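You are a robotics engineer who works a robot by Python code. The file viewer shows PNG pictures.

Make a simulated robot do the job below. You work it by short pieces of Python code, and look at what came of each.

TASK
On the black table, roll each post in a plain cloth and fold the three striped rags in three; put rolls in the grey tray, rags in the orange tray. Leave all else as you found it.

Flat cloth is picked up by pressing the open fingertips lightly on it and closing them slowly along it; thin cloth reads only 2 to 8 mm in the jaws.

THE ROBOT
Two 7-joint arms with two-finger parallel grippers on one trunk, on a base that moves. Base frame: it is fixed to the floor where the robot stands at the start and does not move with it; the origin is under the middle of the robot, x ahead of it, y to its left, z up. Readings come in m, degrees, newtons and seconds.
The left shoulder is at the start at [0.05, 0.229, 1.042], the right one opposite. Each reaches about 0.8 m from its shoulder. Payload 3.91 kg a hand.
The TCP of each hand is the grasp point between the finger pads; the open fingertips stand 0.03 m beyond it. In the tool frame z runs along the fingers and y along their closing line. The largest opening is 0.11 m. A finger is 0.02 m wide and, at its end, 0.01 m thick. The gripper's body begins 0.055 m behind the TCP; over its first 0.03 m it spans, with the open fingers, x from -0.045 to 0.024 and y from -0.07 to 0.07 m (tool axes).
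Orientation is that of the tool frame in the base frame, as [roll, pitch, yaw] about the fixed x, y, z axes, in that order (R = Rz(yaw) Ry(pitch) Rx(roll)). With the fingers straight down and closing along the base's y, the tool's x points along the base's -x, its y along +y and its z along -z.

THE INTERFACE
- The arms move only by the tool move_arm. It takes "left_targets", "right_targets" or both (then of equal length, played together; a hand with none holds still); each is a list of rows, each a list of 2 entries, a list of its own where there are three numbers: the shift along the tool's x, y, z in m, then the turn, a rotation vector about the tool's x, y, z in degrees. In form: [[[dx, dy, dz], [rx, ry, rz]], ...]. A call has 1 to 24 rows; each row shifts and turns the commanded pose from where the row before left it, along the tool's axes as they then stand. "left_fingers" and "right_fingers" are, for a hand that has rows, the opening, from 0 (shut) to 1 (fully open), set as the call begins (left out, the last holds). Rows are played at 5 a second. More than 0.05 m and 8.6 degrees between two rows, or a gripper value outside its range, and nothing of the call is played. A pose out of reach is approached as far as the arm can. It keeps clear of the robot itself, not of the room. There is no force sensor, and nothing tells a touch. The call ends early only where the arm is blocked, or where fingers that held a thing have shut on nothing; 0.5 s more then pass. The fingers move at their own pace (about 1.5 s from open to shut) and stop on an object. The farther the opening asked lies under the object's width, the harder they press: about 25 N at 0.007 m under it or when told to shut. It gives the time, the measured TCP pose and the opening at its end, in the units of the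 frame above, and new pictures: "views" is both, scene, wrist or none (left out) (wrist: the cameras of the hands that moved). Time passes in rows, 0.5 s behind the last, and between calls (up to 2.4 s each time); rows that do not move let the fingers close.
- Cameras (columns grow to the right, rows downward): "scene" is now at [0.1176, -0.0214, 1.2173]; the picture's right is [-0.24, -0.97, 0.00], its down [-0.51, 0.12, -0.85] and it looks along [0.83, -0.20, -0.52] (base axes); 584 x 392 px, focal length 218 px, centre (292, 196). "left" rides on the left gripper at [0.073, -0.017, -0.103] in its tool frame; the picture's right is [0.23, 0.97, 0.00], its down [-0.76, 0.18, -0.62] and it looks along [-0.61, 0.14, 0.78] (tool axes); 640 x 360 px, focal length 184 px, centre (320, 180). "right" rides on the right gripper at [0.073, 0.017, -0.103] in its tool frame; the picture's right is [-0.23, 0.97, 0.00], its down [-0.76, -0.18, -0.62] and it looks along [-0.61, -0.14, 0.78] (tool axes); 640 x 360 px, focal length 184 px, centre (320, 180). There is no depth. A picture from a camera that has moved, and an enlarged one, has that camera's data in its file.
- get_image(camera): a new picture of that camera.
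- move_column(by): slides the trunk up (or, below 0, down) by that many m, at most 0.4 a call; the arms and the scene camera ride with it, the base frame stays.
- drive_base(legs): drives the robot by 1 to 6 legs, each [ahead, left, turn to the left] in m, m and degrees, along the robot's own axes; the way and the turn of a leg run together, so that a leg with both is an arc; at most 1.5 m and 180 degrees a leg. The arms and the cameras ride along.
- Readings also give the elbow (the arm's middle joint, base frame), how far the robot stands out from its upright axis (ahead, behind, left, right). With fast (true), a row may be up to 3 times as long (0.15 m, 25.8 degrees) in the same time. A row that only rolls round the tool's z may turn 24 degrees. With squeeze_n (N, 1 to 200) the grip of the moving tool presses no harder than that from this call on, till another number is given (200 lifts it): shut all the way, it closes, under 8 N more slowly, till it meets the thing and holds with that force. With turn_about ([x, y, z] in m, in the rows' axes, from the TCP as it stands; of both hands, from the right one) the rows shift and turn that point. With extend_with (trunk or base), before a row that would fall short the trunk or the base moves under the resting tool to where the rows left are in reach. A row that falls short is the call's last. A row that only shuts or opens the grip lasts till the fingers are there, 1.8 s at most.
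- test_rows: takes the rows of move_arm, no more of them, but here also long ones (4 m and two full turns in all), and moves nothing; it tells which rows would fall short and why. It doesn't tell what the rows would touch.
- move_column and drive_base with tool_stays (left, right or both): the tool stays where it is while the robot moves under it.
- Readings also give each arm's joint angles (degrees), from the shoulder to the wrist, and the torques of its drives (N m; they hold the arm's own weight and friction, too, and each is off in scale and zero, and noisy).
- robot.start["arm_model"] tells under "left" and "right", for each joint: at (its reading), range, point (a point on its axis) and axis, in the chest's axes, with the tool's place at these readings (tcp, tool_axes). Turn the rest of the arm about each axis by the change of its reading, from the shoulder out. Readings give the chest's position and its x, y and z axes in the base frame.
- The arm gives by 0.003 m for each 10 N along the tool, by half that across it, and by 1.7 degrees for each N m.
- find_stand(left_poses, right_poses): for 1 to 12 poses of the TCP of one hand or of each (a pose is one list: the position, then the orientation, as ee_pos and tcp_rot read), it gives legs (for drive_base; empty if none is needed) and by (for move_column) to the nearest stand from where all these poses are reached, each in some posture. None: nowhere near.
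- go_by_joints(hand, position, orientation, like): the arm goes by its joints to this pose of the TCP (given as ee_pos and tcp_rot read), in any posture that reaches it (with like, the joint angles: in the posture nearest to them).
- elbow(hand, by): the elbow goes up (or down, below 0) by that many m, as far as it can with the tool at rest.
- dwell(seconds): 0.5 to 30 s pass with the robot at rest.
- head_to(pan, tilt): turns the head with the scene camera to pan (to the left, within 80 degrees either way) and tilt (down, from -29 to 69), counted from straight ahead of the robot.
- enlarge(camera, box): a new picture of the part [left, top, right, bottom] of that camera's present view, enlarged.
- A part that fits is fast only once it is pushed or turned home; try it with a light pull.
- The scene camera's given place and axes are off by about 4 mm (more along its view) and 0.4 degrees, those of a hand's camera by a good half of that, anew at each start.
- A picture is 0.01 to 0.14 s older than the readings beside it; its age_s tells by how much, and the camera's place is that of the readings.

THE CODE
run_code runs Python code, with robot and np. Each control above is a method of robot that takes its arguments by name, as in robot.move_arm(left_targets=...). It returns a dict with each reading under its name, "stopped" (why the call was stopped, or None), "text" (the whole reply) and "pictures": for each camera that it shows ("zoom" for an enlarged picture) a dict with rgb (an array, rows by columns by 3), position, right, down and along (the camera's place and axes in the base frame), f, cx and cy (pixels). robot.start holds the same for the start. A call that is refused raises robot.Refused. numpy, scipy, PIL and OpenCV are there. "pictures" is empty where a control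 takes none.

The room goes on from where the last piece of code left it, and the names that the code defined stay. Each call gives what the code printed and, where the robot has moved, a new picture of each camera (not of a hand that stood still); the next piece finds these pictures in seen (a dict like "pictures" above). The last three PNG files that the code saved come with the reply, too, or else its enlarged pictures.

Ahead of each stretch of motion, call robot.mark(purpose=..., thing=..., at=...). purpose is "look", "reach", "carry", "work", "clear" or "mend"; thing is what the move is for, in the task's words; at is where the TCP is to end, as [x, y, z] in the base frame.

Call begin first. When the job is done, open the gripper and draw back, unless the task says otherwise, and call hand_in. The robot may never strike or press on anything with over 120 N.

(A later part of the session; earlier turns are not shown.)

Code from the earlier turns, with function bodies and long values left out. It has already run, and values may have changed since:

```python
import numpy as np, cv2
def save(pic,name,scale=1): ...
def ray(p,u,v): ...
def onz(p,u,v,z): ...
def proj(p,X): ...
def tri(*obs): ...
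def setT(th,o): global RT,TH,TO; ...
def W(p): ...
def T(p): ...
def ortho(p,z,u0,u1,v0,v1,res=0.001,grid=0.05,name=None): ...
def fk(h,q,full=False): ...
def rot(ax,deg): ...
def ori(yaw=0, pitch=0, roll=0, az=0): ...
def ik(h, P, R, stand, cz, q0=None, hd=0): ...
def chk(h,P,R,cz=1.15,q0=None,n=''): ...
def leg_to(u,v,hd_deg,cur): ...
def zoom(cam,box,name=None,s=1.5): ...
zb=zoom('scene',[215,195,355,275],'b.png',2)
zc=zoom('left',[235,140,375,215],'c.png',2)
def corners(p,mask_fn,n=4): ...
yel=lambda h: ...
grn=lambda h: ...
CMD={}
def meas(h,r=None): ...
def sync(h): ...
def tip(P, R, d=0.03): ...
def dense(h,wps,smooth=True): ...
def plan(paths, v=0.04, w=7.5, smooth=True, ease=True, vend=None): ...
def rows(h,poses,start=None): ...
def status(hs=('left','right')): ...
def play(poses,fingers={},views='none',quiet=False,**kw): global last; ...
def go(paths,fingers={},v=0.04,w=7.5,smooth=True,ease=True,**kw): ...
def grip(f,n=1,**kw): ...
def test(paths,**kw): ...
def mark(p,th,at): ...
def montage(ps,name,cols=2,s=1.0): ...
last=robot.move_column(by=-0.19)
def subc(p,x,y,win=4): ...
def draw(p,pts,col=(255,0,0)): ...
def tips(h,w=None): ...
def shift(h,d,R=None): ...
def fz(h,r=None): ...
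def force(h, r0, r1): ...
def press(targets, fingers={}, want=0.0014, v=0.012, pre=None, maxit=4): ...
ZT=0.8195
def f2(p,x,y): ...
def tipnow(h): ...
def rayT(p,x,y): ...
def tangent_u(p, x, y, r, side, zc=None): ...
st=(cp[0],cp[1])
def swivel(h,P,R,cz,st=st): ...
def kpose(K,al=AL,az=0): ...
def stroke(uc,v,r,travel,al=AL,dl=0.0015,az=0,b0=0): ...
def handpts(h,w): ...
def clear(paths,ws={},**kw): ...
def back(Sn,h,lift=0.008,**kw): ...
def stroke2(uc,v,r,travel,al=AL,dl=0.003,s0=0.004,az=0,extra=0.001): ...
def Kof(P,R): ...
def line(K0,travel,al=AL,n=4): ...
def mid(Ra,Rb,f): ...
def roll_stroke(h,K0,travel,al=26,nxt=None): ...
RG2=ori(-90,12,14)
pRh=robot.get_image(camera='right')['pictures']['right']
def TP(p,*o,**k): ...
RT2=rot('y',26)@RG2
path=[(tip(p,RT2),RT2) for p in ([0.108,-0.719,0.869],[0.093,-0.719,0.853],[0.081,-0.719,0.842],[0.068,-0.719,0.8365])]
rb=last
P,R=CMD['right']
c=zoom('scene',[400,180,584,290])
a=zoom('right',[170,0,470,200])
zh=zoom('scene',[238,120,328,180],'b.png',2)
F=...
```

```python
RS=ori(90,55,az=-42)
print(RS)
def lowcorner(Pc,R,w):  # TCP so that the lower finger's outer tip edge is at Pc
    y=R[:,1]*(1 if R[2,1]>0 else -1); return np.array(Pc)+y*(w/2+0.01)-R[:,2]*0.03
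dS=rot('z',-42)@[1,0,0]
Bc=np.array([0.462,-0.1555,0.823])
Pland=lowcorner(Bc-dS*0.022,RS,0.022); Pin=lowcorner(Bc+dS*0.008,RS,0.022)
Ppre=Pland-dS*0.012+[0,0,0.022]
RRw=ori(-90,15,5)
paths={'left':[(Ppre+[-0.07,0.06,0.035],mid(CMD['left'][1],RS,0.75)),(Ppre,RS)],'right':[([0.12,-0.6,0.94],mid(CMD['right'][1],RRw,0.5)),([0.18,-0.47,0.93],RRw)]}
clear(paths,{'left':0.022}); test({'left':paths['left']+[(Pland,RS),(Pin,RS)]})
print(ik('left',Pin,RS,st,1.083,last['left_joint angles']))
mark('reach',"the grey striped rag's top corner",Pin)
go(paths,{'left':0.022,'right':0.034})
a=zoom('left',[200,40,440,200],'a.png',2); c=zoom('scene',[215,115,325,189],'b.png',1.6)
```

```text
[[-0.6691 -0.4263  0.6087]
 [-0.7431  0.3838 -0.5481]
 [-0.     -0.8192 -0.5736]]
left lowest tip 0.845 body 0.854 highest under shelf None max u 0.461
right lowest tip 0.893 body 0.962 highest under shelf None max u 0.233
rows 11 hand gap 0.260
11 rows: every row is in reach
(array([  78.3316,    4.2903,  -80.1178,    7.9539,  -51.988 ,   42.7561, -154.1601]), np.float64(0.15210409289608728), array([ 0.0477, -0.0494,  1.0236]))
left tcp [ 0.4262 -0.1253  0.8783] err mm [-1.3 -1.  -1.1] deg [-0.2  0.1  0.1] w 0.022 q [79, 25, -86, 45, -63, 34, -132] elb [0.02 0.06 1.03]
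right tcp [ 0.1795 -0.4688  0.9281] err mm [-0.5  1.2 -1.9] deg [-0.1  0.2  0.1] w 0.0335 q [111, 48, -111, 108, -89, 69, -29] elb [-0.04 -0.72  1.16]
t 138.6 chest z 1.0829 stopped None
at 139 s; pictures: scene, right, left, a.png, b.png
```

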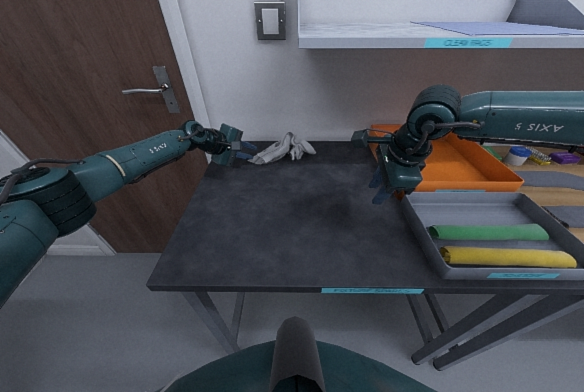

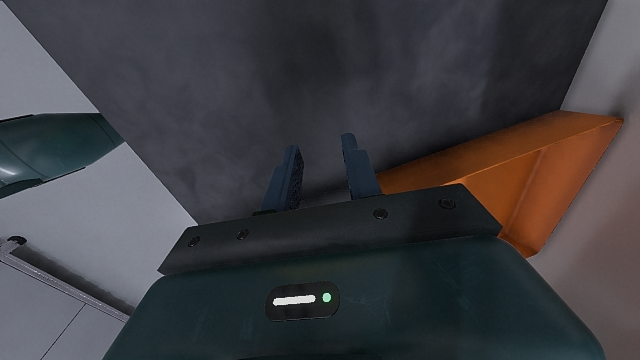

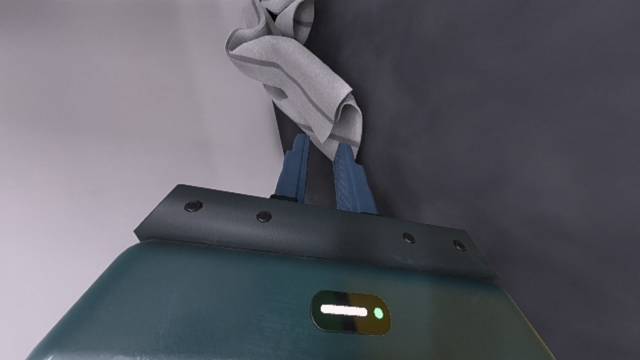

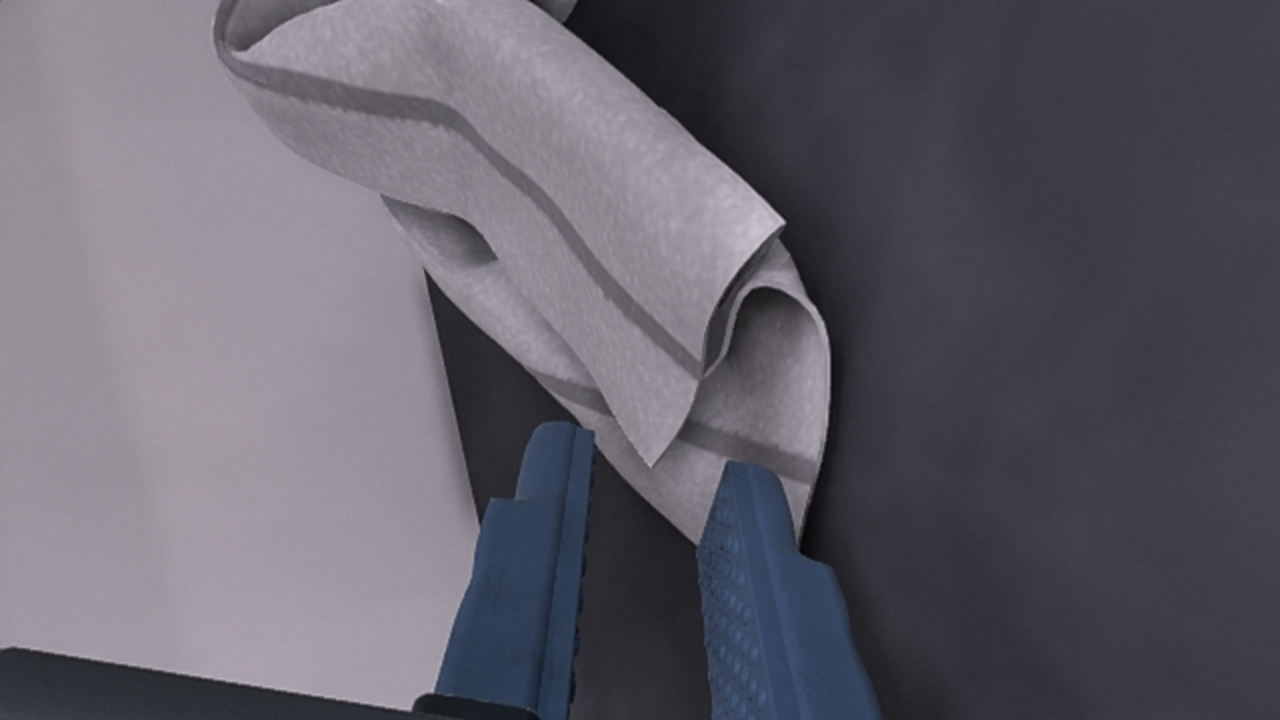

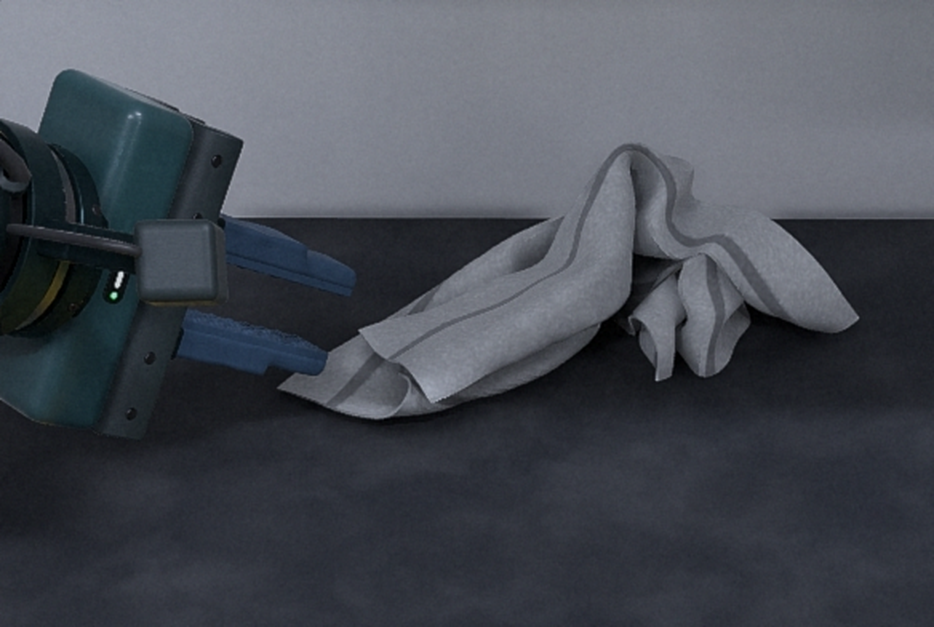

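```python
for k,pp in (('B',(651,467)),('stripeB',(700,376)),('stripeA',(812,472)),('E',(786,224))):
    o=F[k]; X,e=tri((a,pp[0]/2,pp[1]/2),*[(p,x/2,y/2) for p,x,y in o[1:3]]); P,R=meas('left'); print(k,T(X),e,'tool',R.T@(T(X)-P))
    X,e=tri((a,pp[0]/2,pp[1]/2),*[(p,x/2,y/2) for p,x,y in o[2:3]]); print('    left only',T(X),e)
im=draw(a,tips('left'))
for Pq,col in ((Pland,(0,255,0)),(Pin,(255,255,0))):
    for y in (0.011,0.021,-0.011):
        q=proj(a,W(np.array([Pq+RS@[x,y,0.03] for x in(-0.01,0.01)]))); cv2.line(im,tuple(q[0].astype(int)),tuple(q[1].astype(int)),col,1)
montage([im],'a.png',cols=1,s=2)
```

```text
B [ 0.4677 -0.1505  0.8378] [0.0008, 0.0026, 0.0019] tool [-0.0091  0.0059  0.0623]
    left only [ 0.47   -0.1497  0.837 ] [0.0005, 0.0005]
stripeB [ 0.4504 -0.1649  0.8335] [0.0009, 0.0015, 0.0005] tool [0.0131 0.0113 0.0621]
    left only [ 0.4507 -0.1645  0.8342] [0.0002, 0.0002]
stripeA [ 0.4339 -0.1409  0.825 ] [0.0008, 0.0016, 0.0009] tool [0.0063 0.0345 0.0437]
    left only [ 0.4356 -0.1404  0.8239] [0.0001, 0.0001]
E [ 0.4213 -0.183   0.8335] [0.0012, 0.0016, 0.0005] tool [0.046  0.017  0.0544]
    left only [ 0.4227 -0.1826  0.8327] [0.0002, 0.0002]
at 139 s; pictures: a.png
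```

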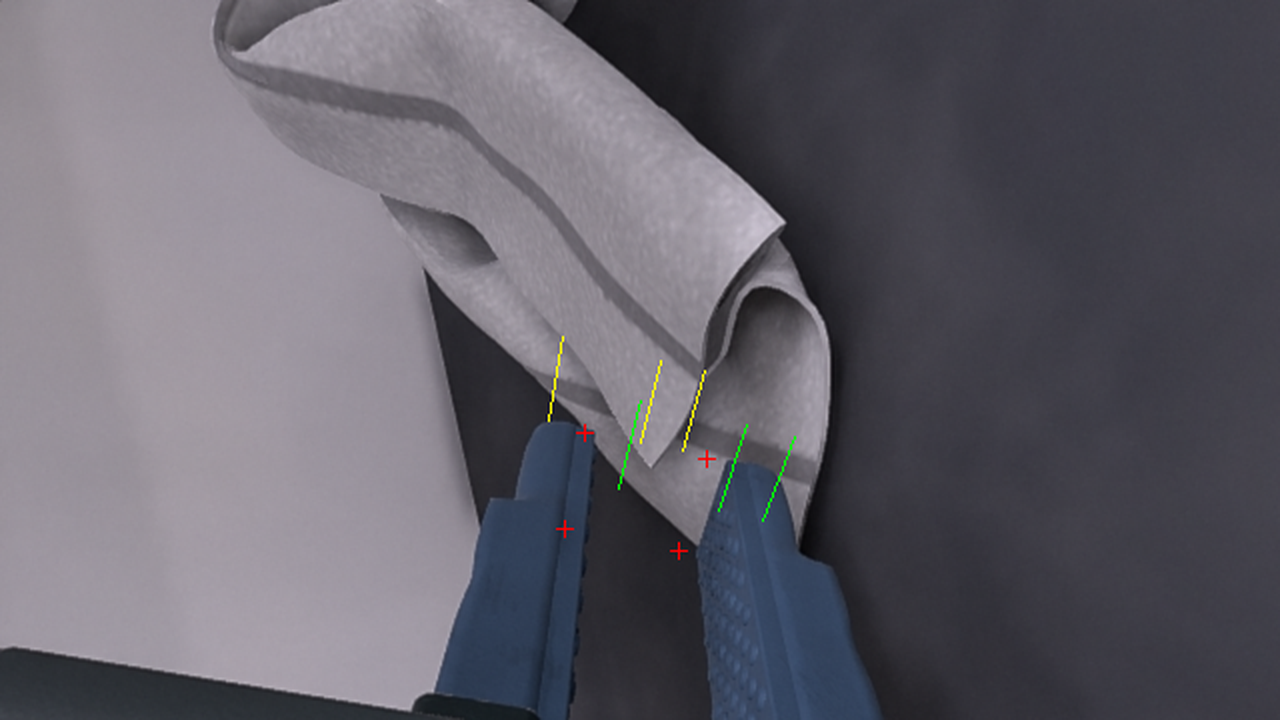

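```python
Pl=Pland+[0,0,0.0012]; Pi=Pin+dS*0.003+[0,0,0.0015]
test({'left':[(Pl,RS),(Pi,RS)]})
mark('reach',"the grey striped rag's top corner",Pi)
go({'left':[(Pl,RS),(Pi,RS)]},v=0.012)
a0=zoom('left',[240,70,400,180])
grip({'left':0},squeeze_n=25)
a=zoom('left',[240,70,400,180]); c=zoom('scene',[215,115,325,189]); montage([a0,a,c],'a.png',s=1.2)
```

```text
2 rows: every row is in reach
left tcp [ 0.4569 -0.153   0.8589] err mm [-3.9  1.5 -0. ] deg [-0.3 -0.1  0. ] w 0.022 q [78, 3, -76, 7, -56, 43, -155] elb [ 0.05 -0.05  1.02]
t 140.1 chest z 1.0827 stopped None
left tcp [ 0.4571 -0.1532  0.8591] err mm [-3.7  1.3  0.2] deg [ 0.2 -0.1  0. ] w 0.0025 q [78, 3, -76, 7, -56, 43, -154] elb [ 0.05 -0.05  1.02]
t 140.9 chest z 1.0827 stopped None
at 141 s; pictures: scene, left, a.png
```

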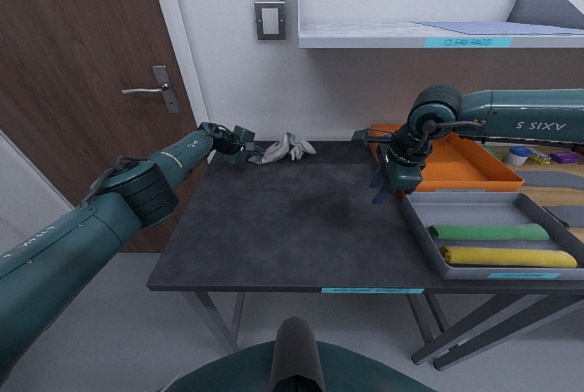

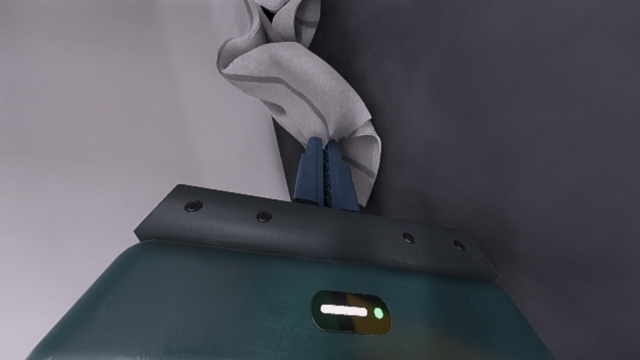

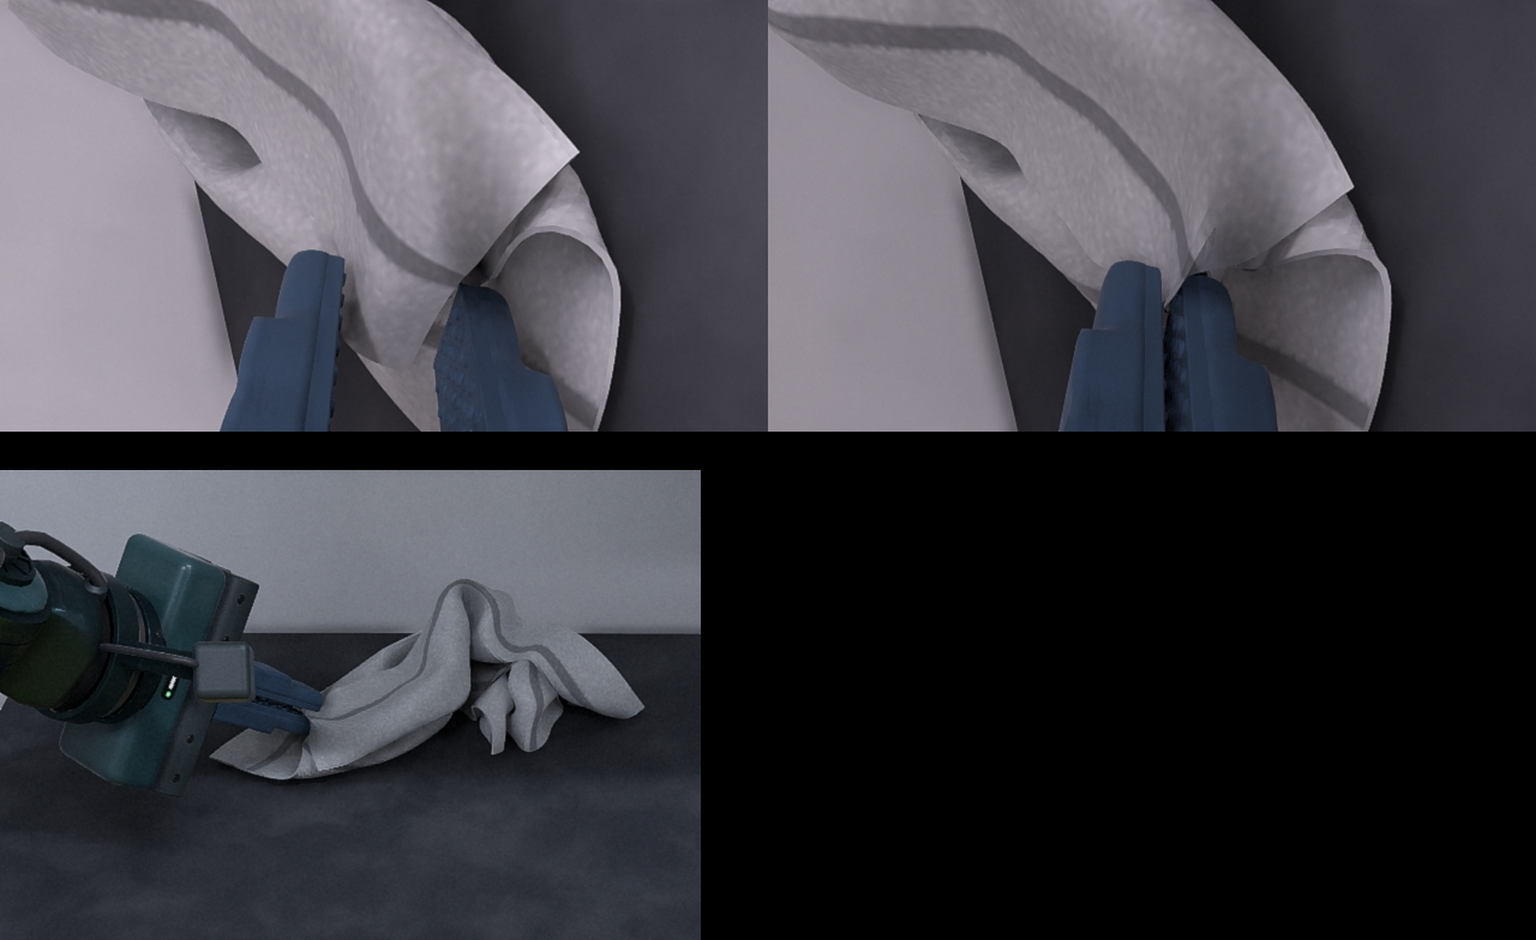

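```python
t0=tipnow('left'); print(t0)
Ra=ori(90,50,az=-35)@rot('z',10); Rb=ori(90,42,az=-15)@rot('z',45)
path=[(tip(t0+[-0.018,0.005,0.04],Ra),Ra),(tip([0.39,-0.19,0.94],Rb),Rb)]
clear({'left':path}); test({'left':path})
mark('work',"spread the grey striped rag",path[-1][0])
go({'left':path},v=0.018)
c=zoom('scene',[200,80,380,200],'a.png',2)
```

```text
[ 0.4791 -0.1709  0.8417]
left lowest tip 0.851 body 0.855 highest under shelf None max u 0.483
rows 6 hand gap 0.132
6 rows: every row is in reach
left tcp [ 0.3671 -0.1826  0.9621] err mm [-3.5  2.3 -0.2] deg [-0.3  0.1  0. ] w 0.0025 q [106, 22, -113, 73, -99, 44, -90] elb [0.03 0.05 1.16]
t 143.3 chest z 1.0825 stopped None
at 144 s; pictures: scene, left, a.png
```

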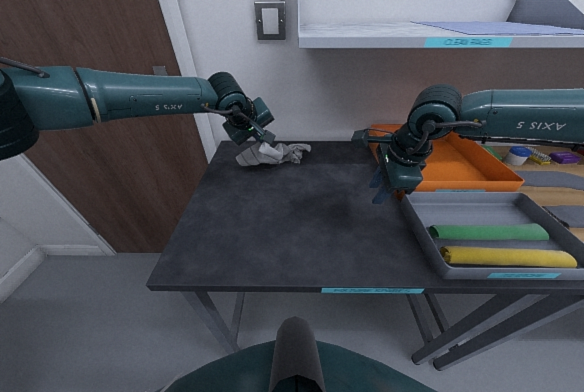

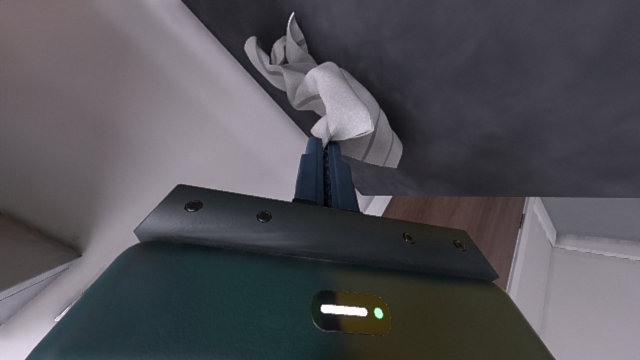

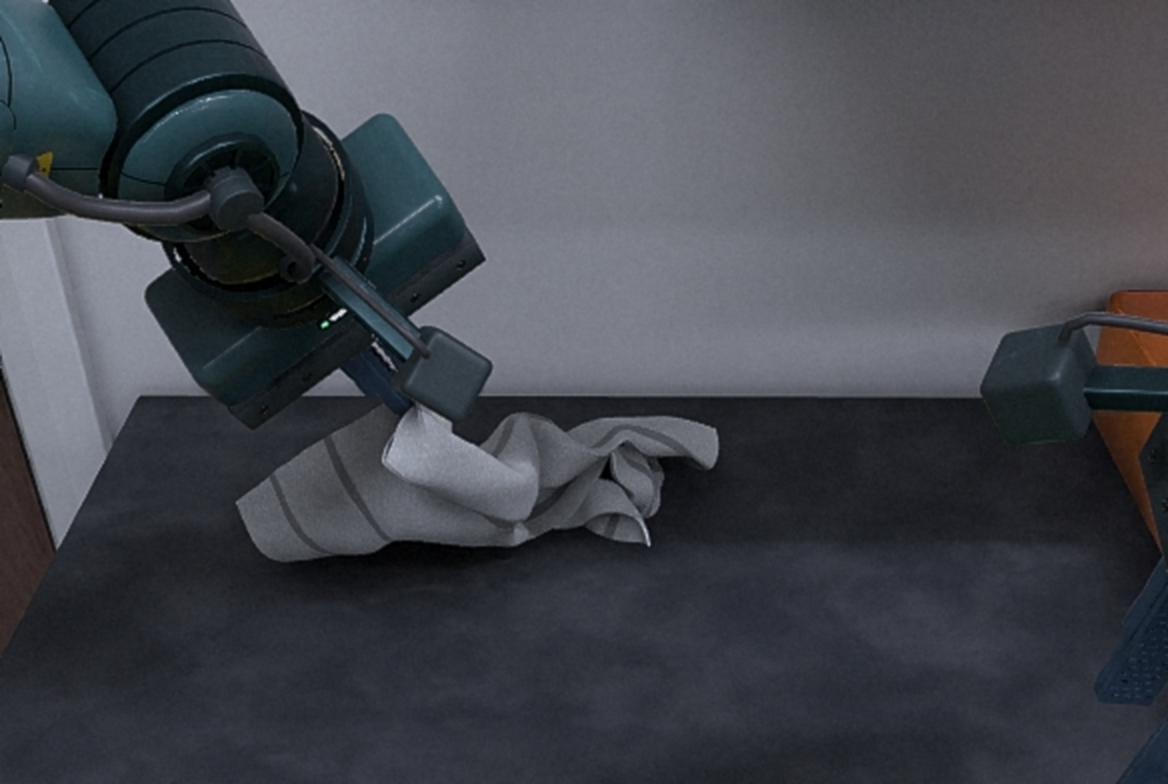

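```python
sync('left')
a=zoom('left',[220,0,440,190],'a.png',2); c=zoom('scene',[228,118,318,178],'b.png',2); a2=zoom('left',[290,100,400,175],'c.png',1.5)
```

```text
at 144 s; pictures: a.png, b.png, c.png
```

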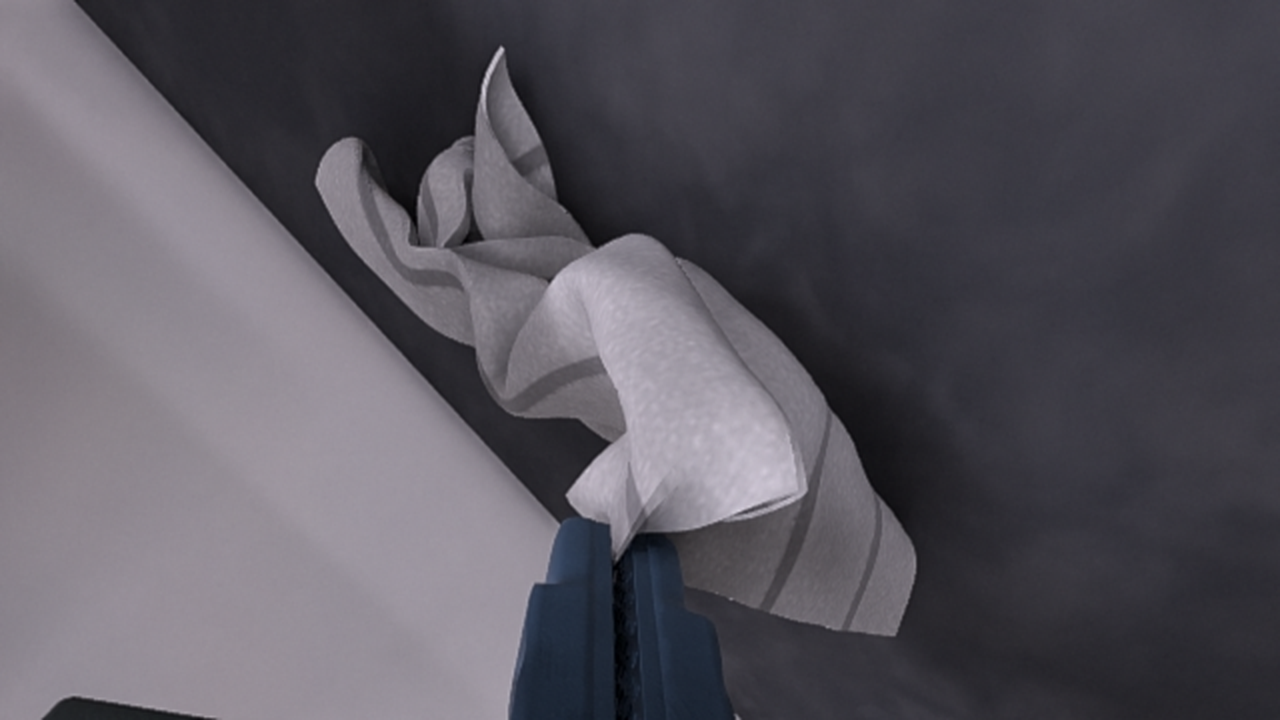

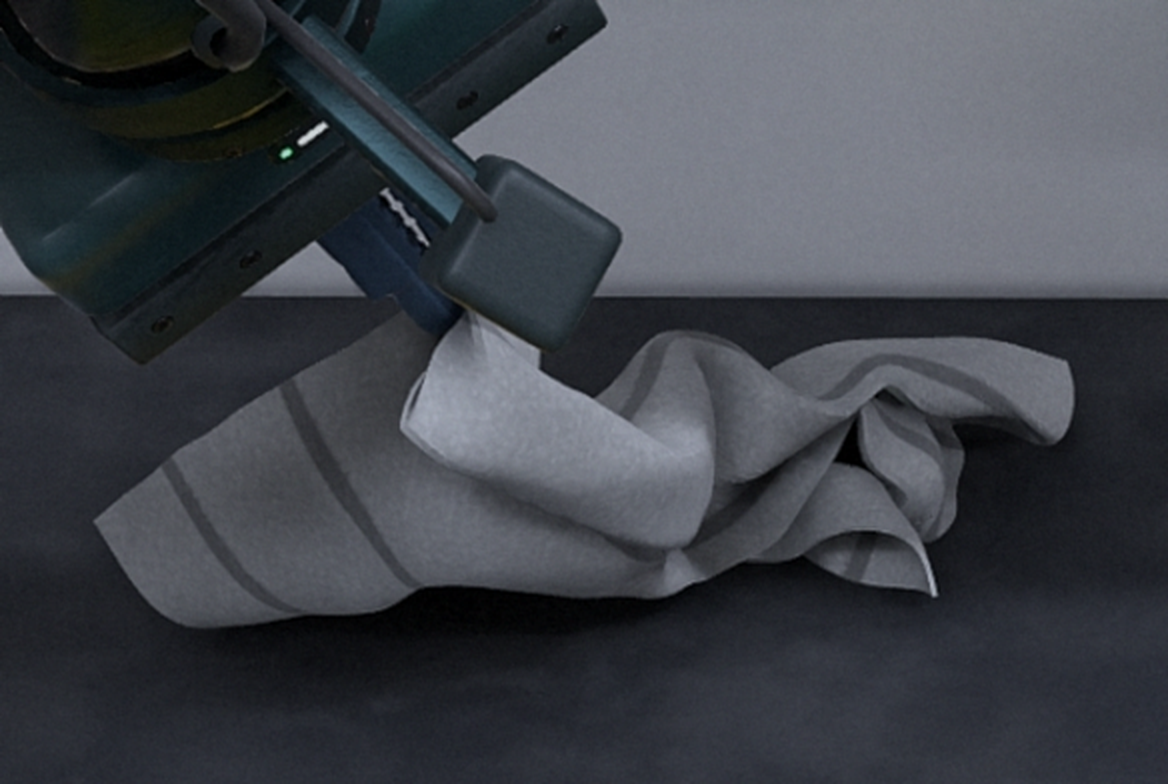

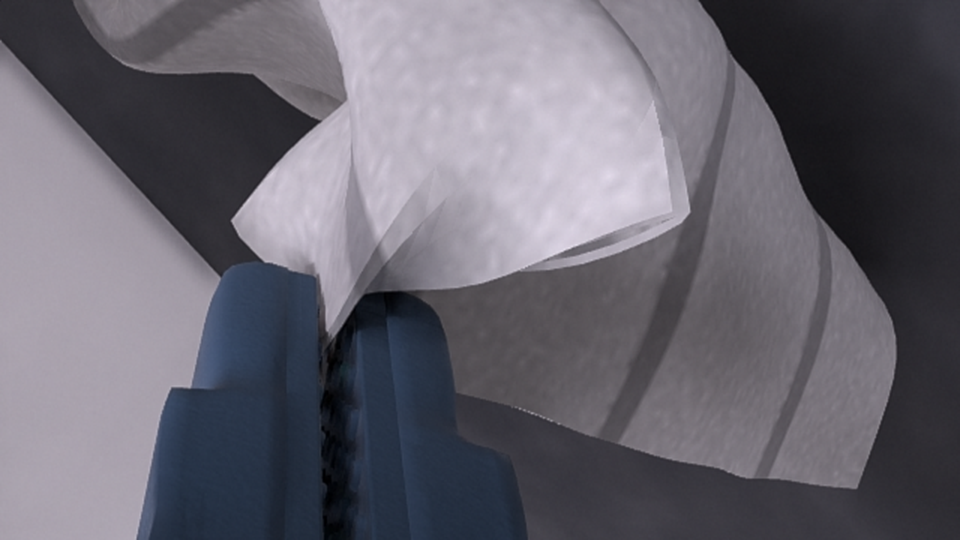

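```python
Ra=ori(90,32,az=-5)@rot('z',25); Rb=ori(90,22,az=0)@rot('z',5)
path=[(tip([0.28,-0.225,0.985],Ra),Ra),(tip([0.15,-0.225,1.0],Rb),Rb)]
clear({'left':path}); test({'left':path})
mark('work',"spread the grey striped rag",path[-1][0])
go({'left':path},v=0.025)
c=zoom('scene',[170,70,400,260],'a.png',2)
```

```text
left lowest tip 0.938 body 0.967 highest under shelf 1.104 max u 0.386
rows 9 hand gap 0.055
9 rows: every row is in reach
left tcp [ 0.1387 -0.2255  1.0272] err mm [-0.1 -0.5 -0.6] deg [0.3 0.1 0. ] w 0.0025 q [126, 24, -107, 108, -81, 76, -14] elb [-0.02  0.06  1.25]
t 146.6 chest z 1.0819 stopped None
at 147 s; pictures: scene, left, a.png
```

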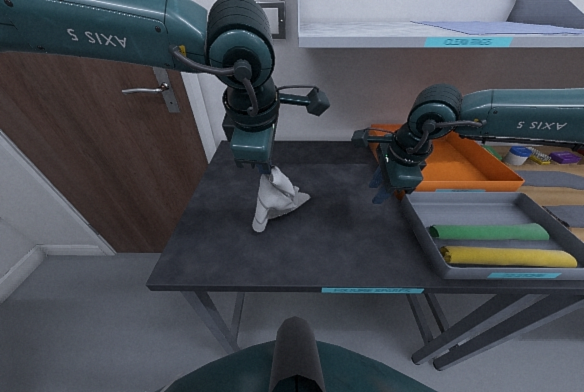

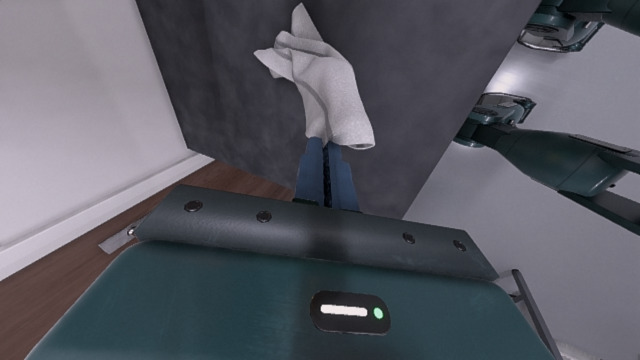

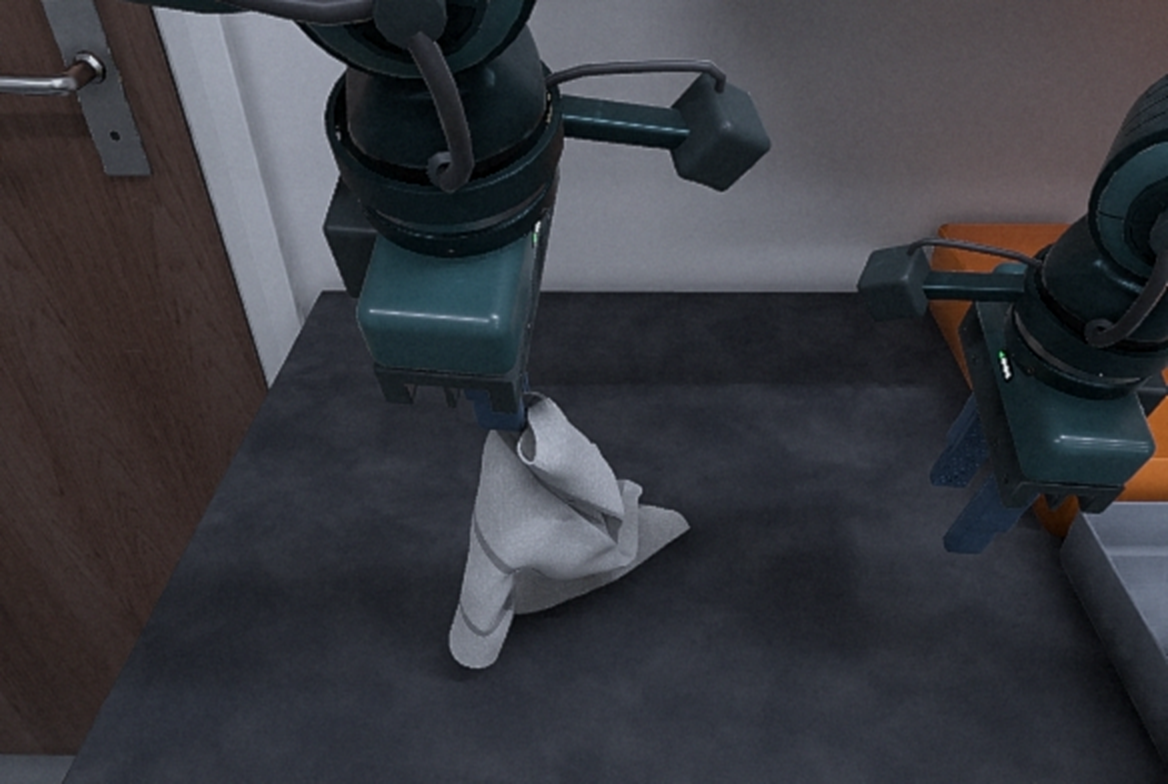

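```python
a=zoom('left',[200,0,440,165],'a.png',2); c=zoom('scene',[220,155,340,240],'b.png',2)
```

```text
at 147 s; pictures: a.png, b.png
```

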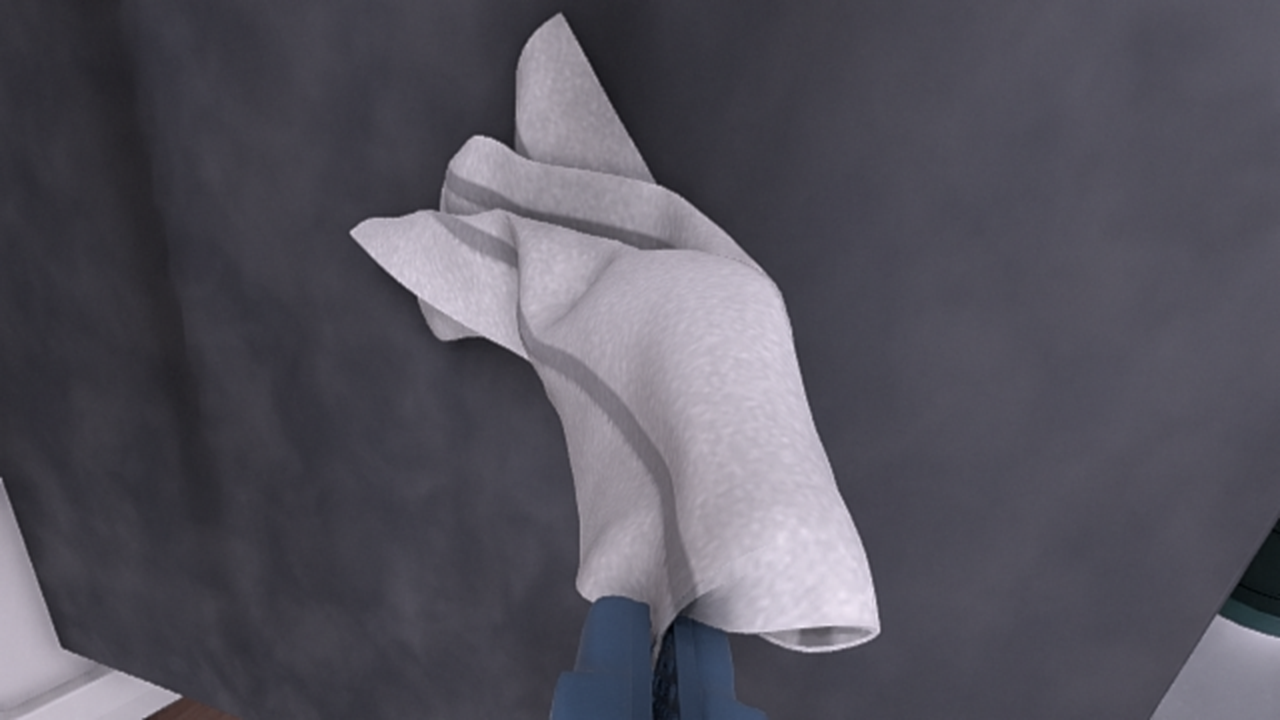

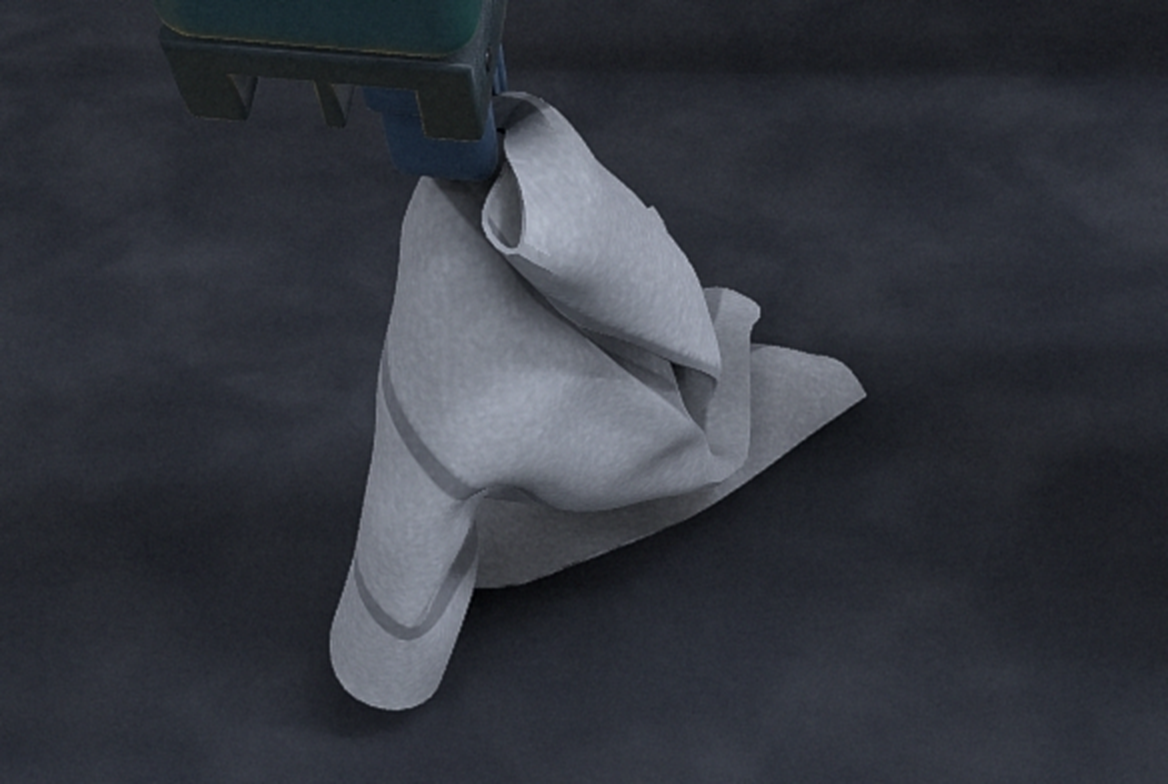

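```python
for k,pa,pc in (('D',(560,13),(866,395)),('C',(349,233),(655,207)),('pleat',(478,136),(760,310)),('D edge',(658,184),(722,490))):
    X,e=tri((a,pa[0]/2,pa[1]/2),(c,pc[0]/2,pc[1]/2)); print(k,T(X),e,T(onz(a,pa[0]/2,pa[1]/2,ZT+0.002)),T(onz(c,pc[0]/2,pc[1]/2,ZT+0.002)))
pL=robot.get_image(camera='left')['pictures']['left']
ortho(a,ZT+0.003,0.1,0.38,-0.42,-0.12,res=0.0004,grid=0.02,name='a.png');ortho(c,ZT+0.003,0.1,0.38,-0.42,-0.12,res=0.0004,grid=0.02,name='b.png');
```

```text
D [ 0.2614 -0.3284  0.8232] [0.0031, 0.0031] [ 0.2623 -0.3254  0.8215] [ 0.2632 -0.3318  0.8215]
C [ 0.3225 -0.2631  0.85  ] [0.0029, 0.0029] [ 0.3459 -0.256   0.8215] [ 0.3584 -0.2647  0.8215]
pleat [ 0.2752 -0.2958  0.846 ] [0.0029, 0.0029] [ 0.2904 -0.2923  0.8215] [ 0.3037 -0.2998  0.8215]
D edge [ 0.2254 -0.2879  0.8177] [0.0007, 0.0007] [ 0.2238 -0.2888  0.8215] [ 0.2217 -0.2871  0.8215]
at 147 s; pictures: a.png, b.png
```

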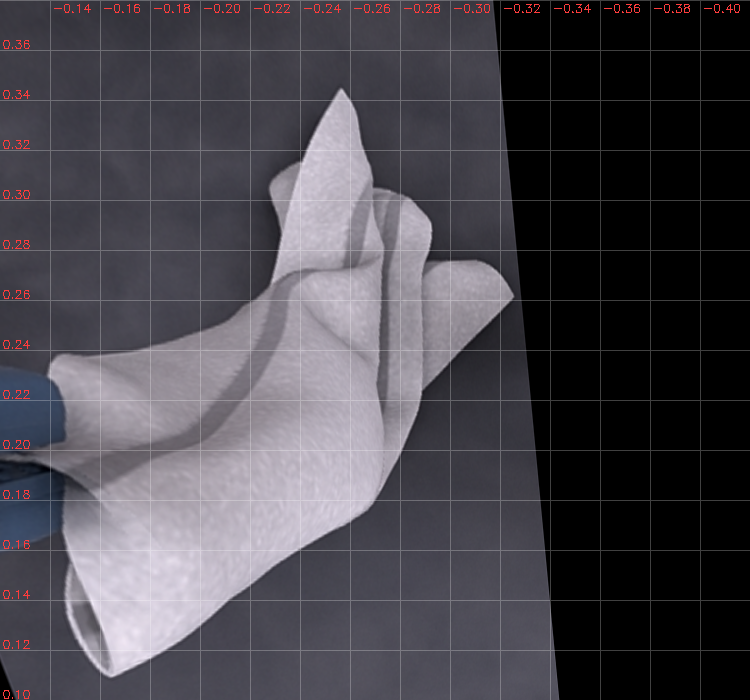

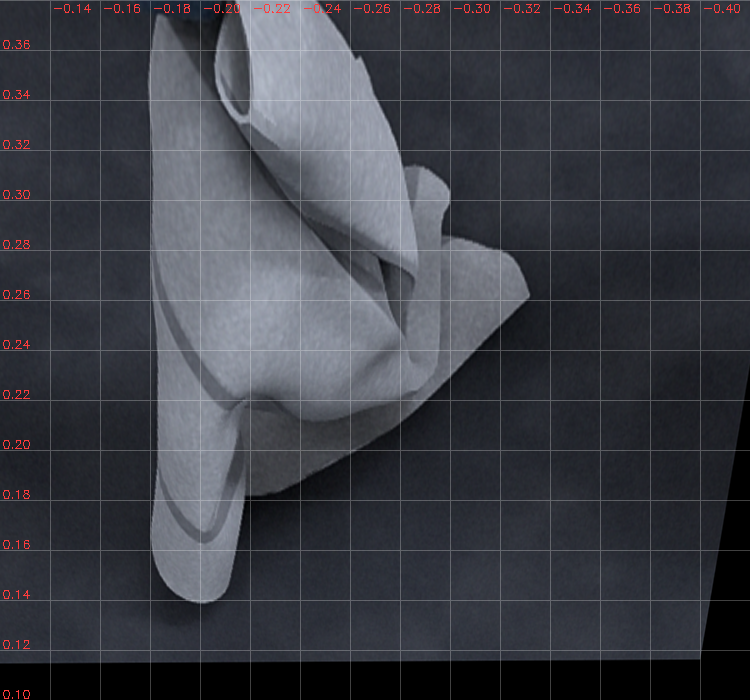

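```python
sync('right')
RD=ori(-90,0,14)
path=[(tip([0.25,-0.36,0.865],RD),RD),(tip([0.260,-0.322,0.845],RD),RD)]
clear({'right':path},{'right':0.028}); test({'right':path})
mark('reach',"a corner of the grey striped rag",tip([0.261,-0.312,ZT],RD))
go({'right':path},{'right':0.028},v=[0.035,0.02])
b=zoom('right',[190,0,450,190]); montage([draw(b,tips('right'))],'a.png',cols=1,s=2)
ortho(b,ZT+0.003,0.18,0.34,-0.38,-0.22,res=0.0003,grid=0.02,name='b.png');
```

```text
right lowest tip 0.843 body 0.916 highest under shelf 1.089 max u 0.330
rows 6 hand gap 0.081
6 rows: every row is in reach
right tcp [ 0.2609 -0.3302  0.8745] err mm [ 0.9 -0.9  0.4] deg [-0.  -0.1 -0.3] w 0.0285 q [95, 17, -104, 66, -70, 70, -45] elb [ 0.05 -0.58  1.1 ]
t 148.9 chest z 1.0819 stopped None
at 149 s; pictures: scene, right, a.png, b.png
```

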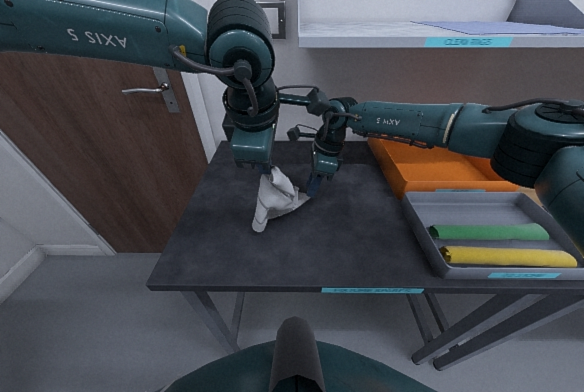

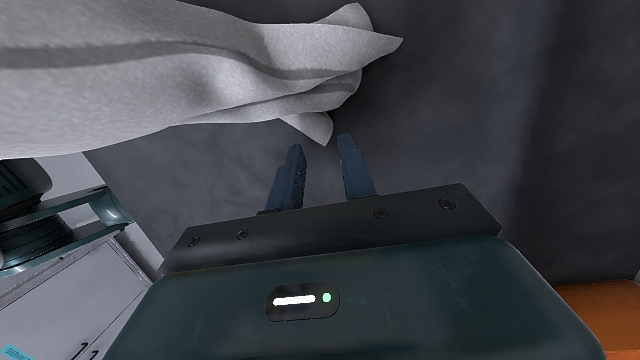

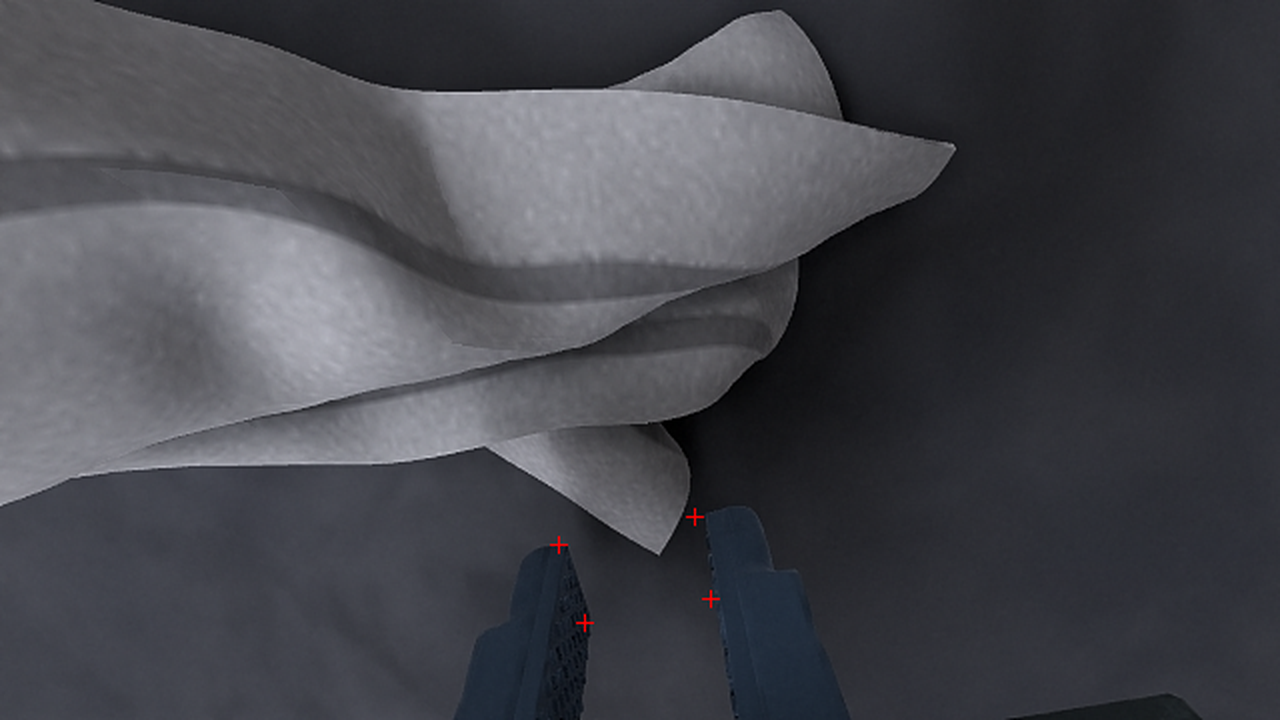

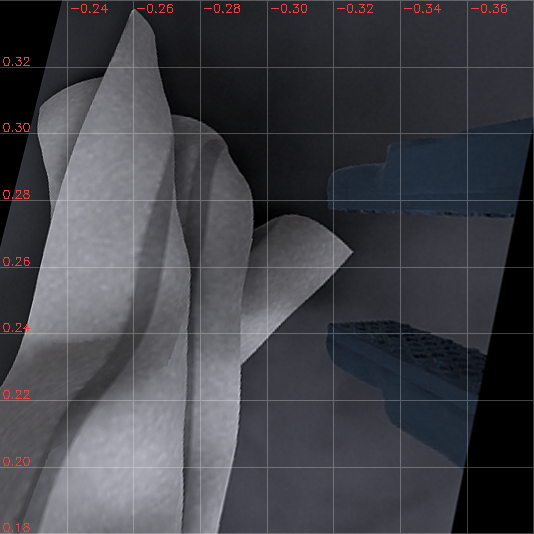

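```python
RD=ori(-90,0,3)
press({'right':([0.2585,-0.3075,0.8187],RD)},{'right':0.027},want=0.0016,pre={'right':[(tip([0.2585,-0.3115,0.833],RD),RD)]})
def pinch(hs,d=None,n=5):
    d=d or {}
    play({h:[shift(h,np.array(d.get(h,[0,0,0]))*f) for f in (0.3,0.6,0.9,1,1)[:n]] for h in hs},{h:0 for h in hs},squeeze_n=7,quiet=True)
    play({h:[shift(h,[0,0,0.001])]*2 for h in hs},{h:0 for h in hs},squeeze_n=25)
pinch(['right'])
b=zoom('right',[230,60,410,180],'a.png',1.5)
```

```text
{'right': (np.float64(0.9), [-1.6, -2.5, 1.3], 0.8196)}
{'right': (np.float64(1.5), [-0.8, -2.3, -1.1], 0.8195)}
right tcp [ 0.2598 -0.3098  0.8496] err mm [ 1.3 -0.7  0.6] deg [-0.1 -0.2 -0.2] w 0.0025 q [95, 7, -109, 59, -74, 75, -41] elb [ 0.05 -0.53  1.1 ]
t 153.8 chest z 1.0819 stopped None
at 154 s; pictures: scene, right, a.png
```

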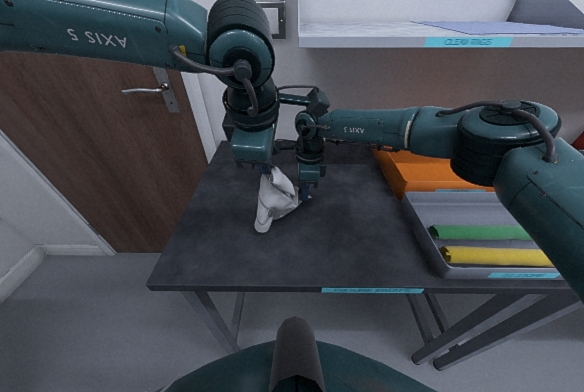

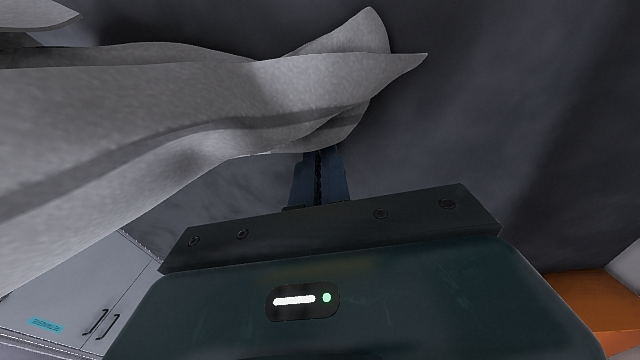

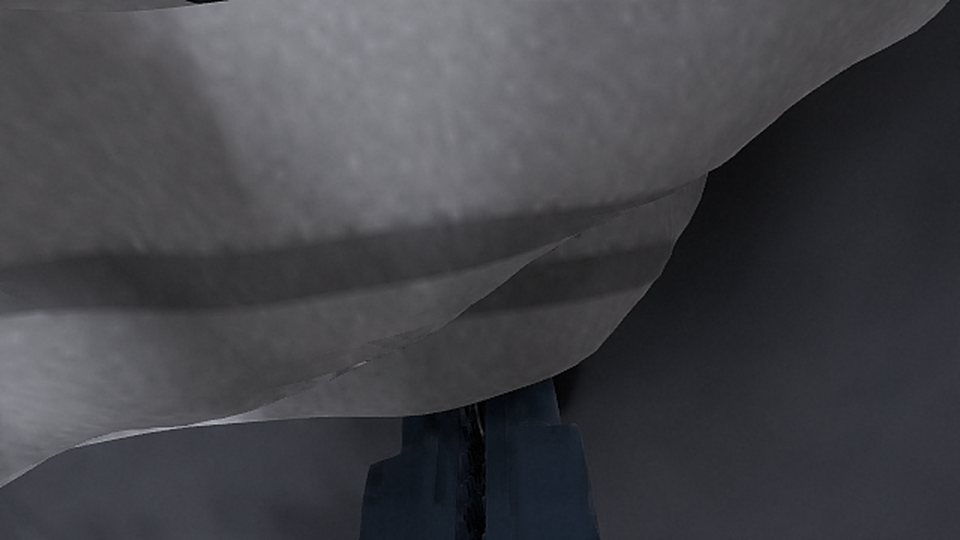

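```python
Rr=ori(-65,5,5); Rl=ori(80,15,0)
paths={'right':[(tip([0.268,-0.345,0.84],ori(-83,2,4)),ori(-83,2,4)),(tip([0.29,-0.42,0.845],Rr),Rr)],'left':[(tip([0.135,-0.205,0.96],ori(87,20)),ori(87,20)),(tip([0.115,-0.185,0.885],Rl),Rl)]}
clear(paths); test(paths)
mark('work',"spread the grey striped rag",paths['right'][-1][0])
go(paths,v=0.022)
c=zoom('scene',[200,130,400,270],'a.png',2)
```

```text
right lowest tip 0.830 body 0.912 highest under shelf 1.113 max u 0.356
left lowest tip 0.882 body 0.948 highest under shelf None max u 0.179
rows 5 hand gap 0.087
5 rows: every row is in reach
right tcp [ 0.2879 -0.4239  0.8757] err mm [ 0.5 -1.3  0.9] deg [-0.  -0.3 -0.2] w 0.0025 q [98, 24, -109, 67, -77, 72, -74] elb [ 0.03 -0.62  1.12]
left tcp [ 0.1072 -0.1855  0.9138] err mm [-0.  -0.5 -0.2] deg [0.4 0.  0.2] w 0.0025 q [116, 30, -116, 119, -91, 68, -14] elb [-0.01  0.09  1.2 ]
t 156.2 chest z 1.0831 stopped None
at 156 s; pictures: scene, right, left, a.png
```

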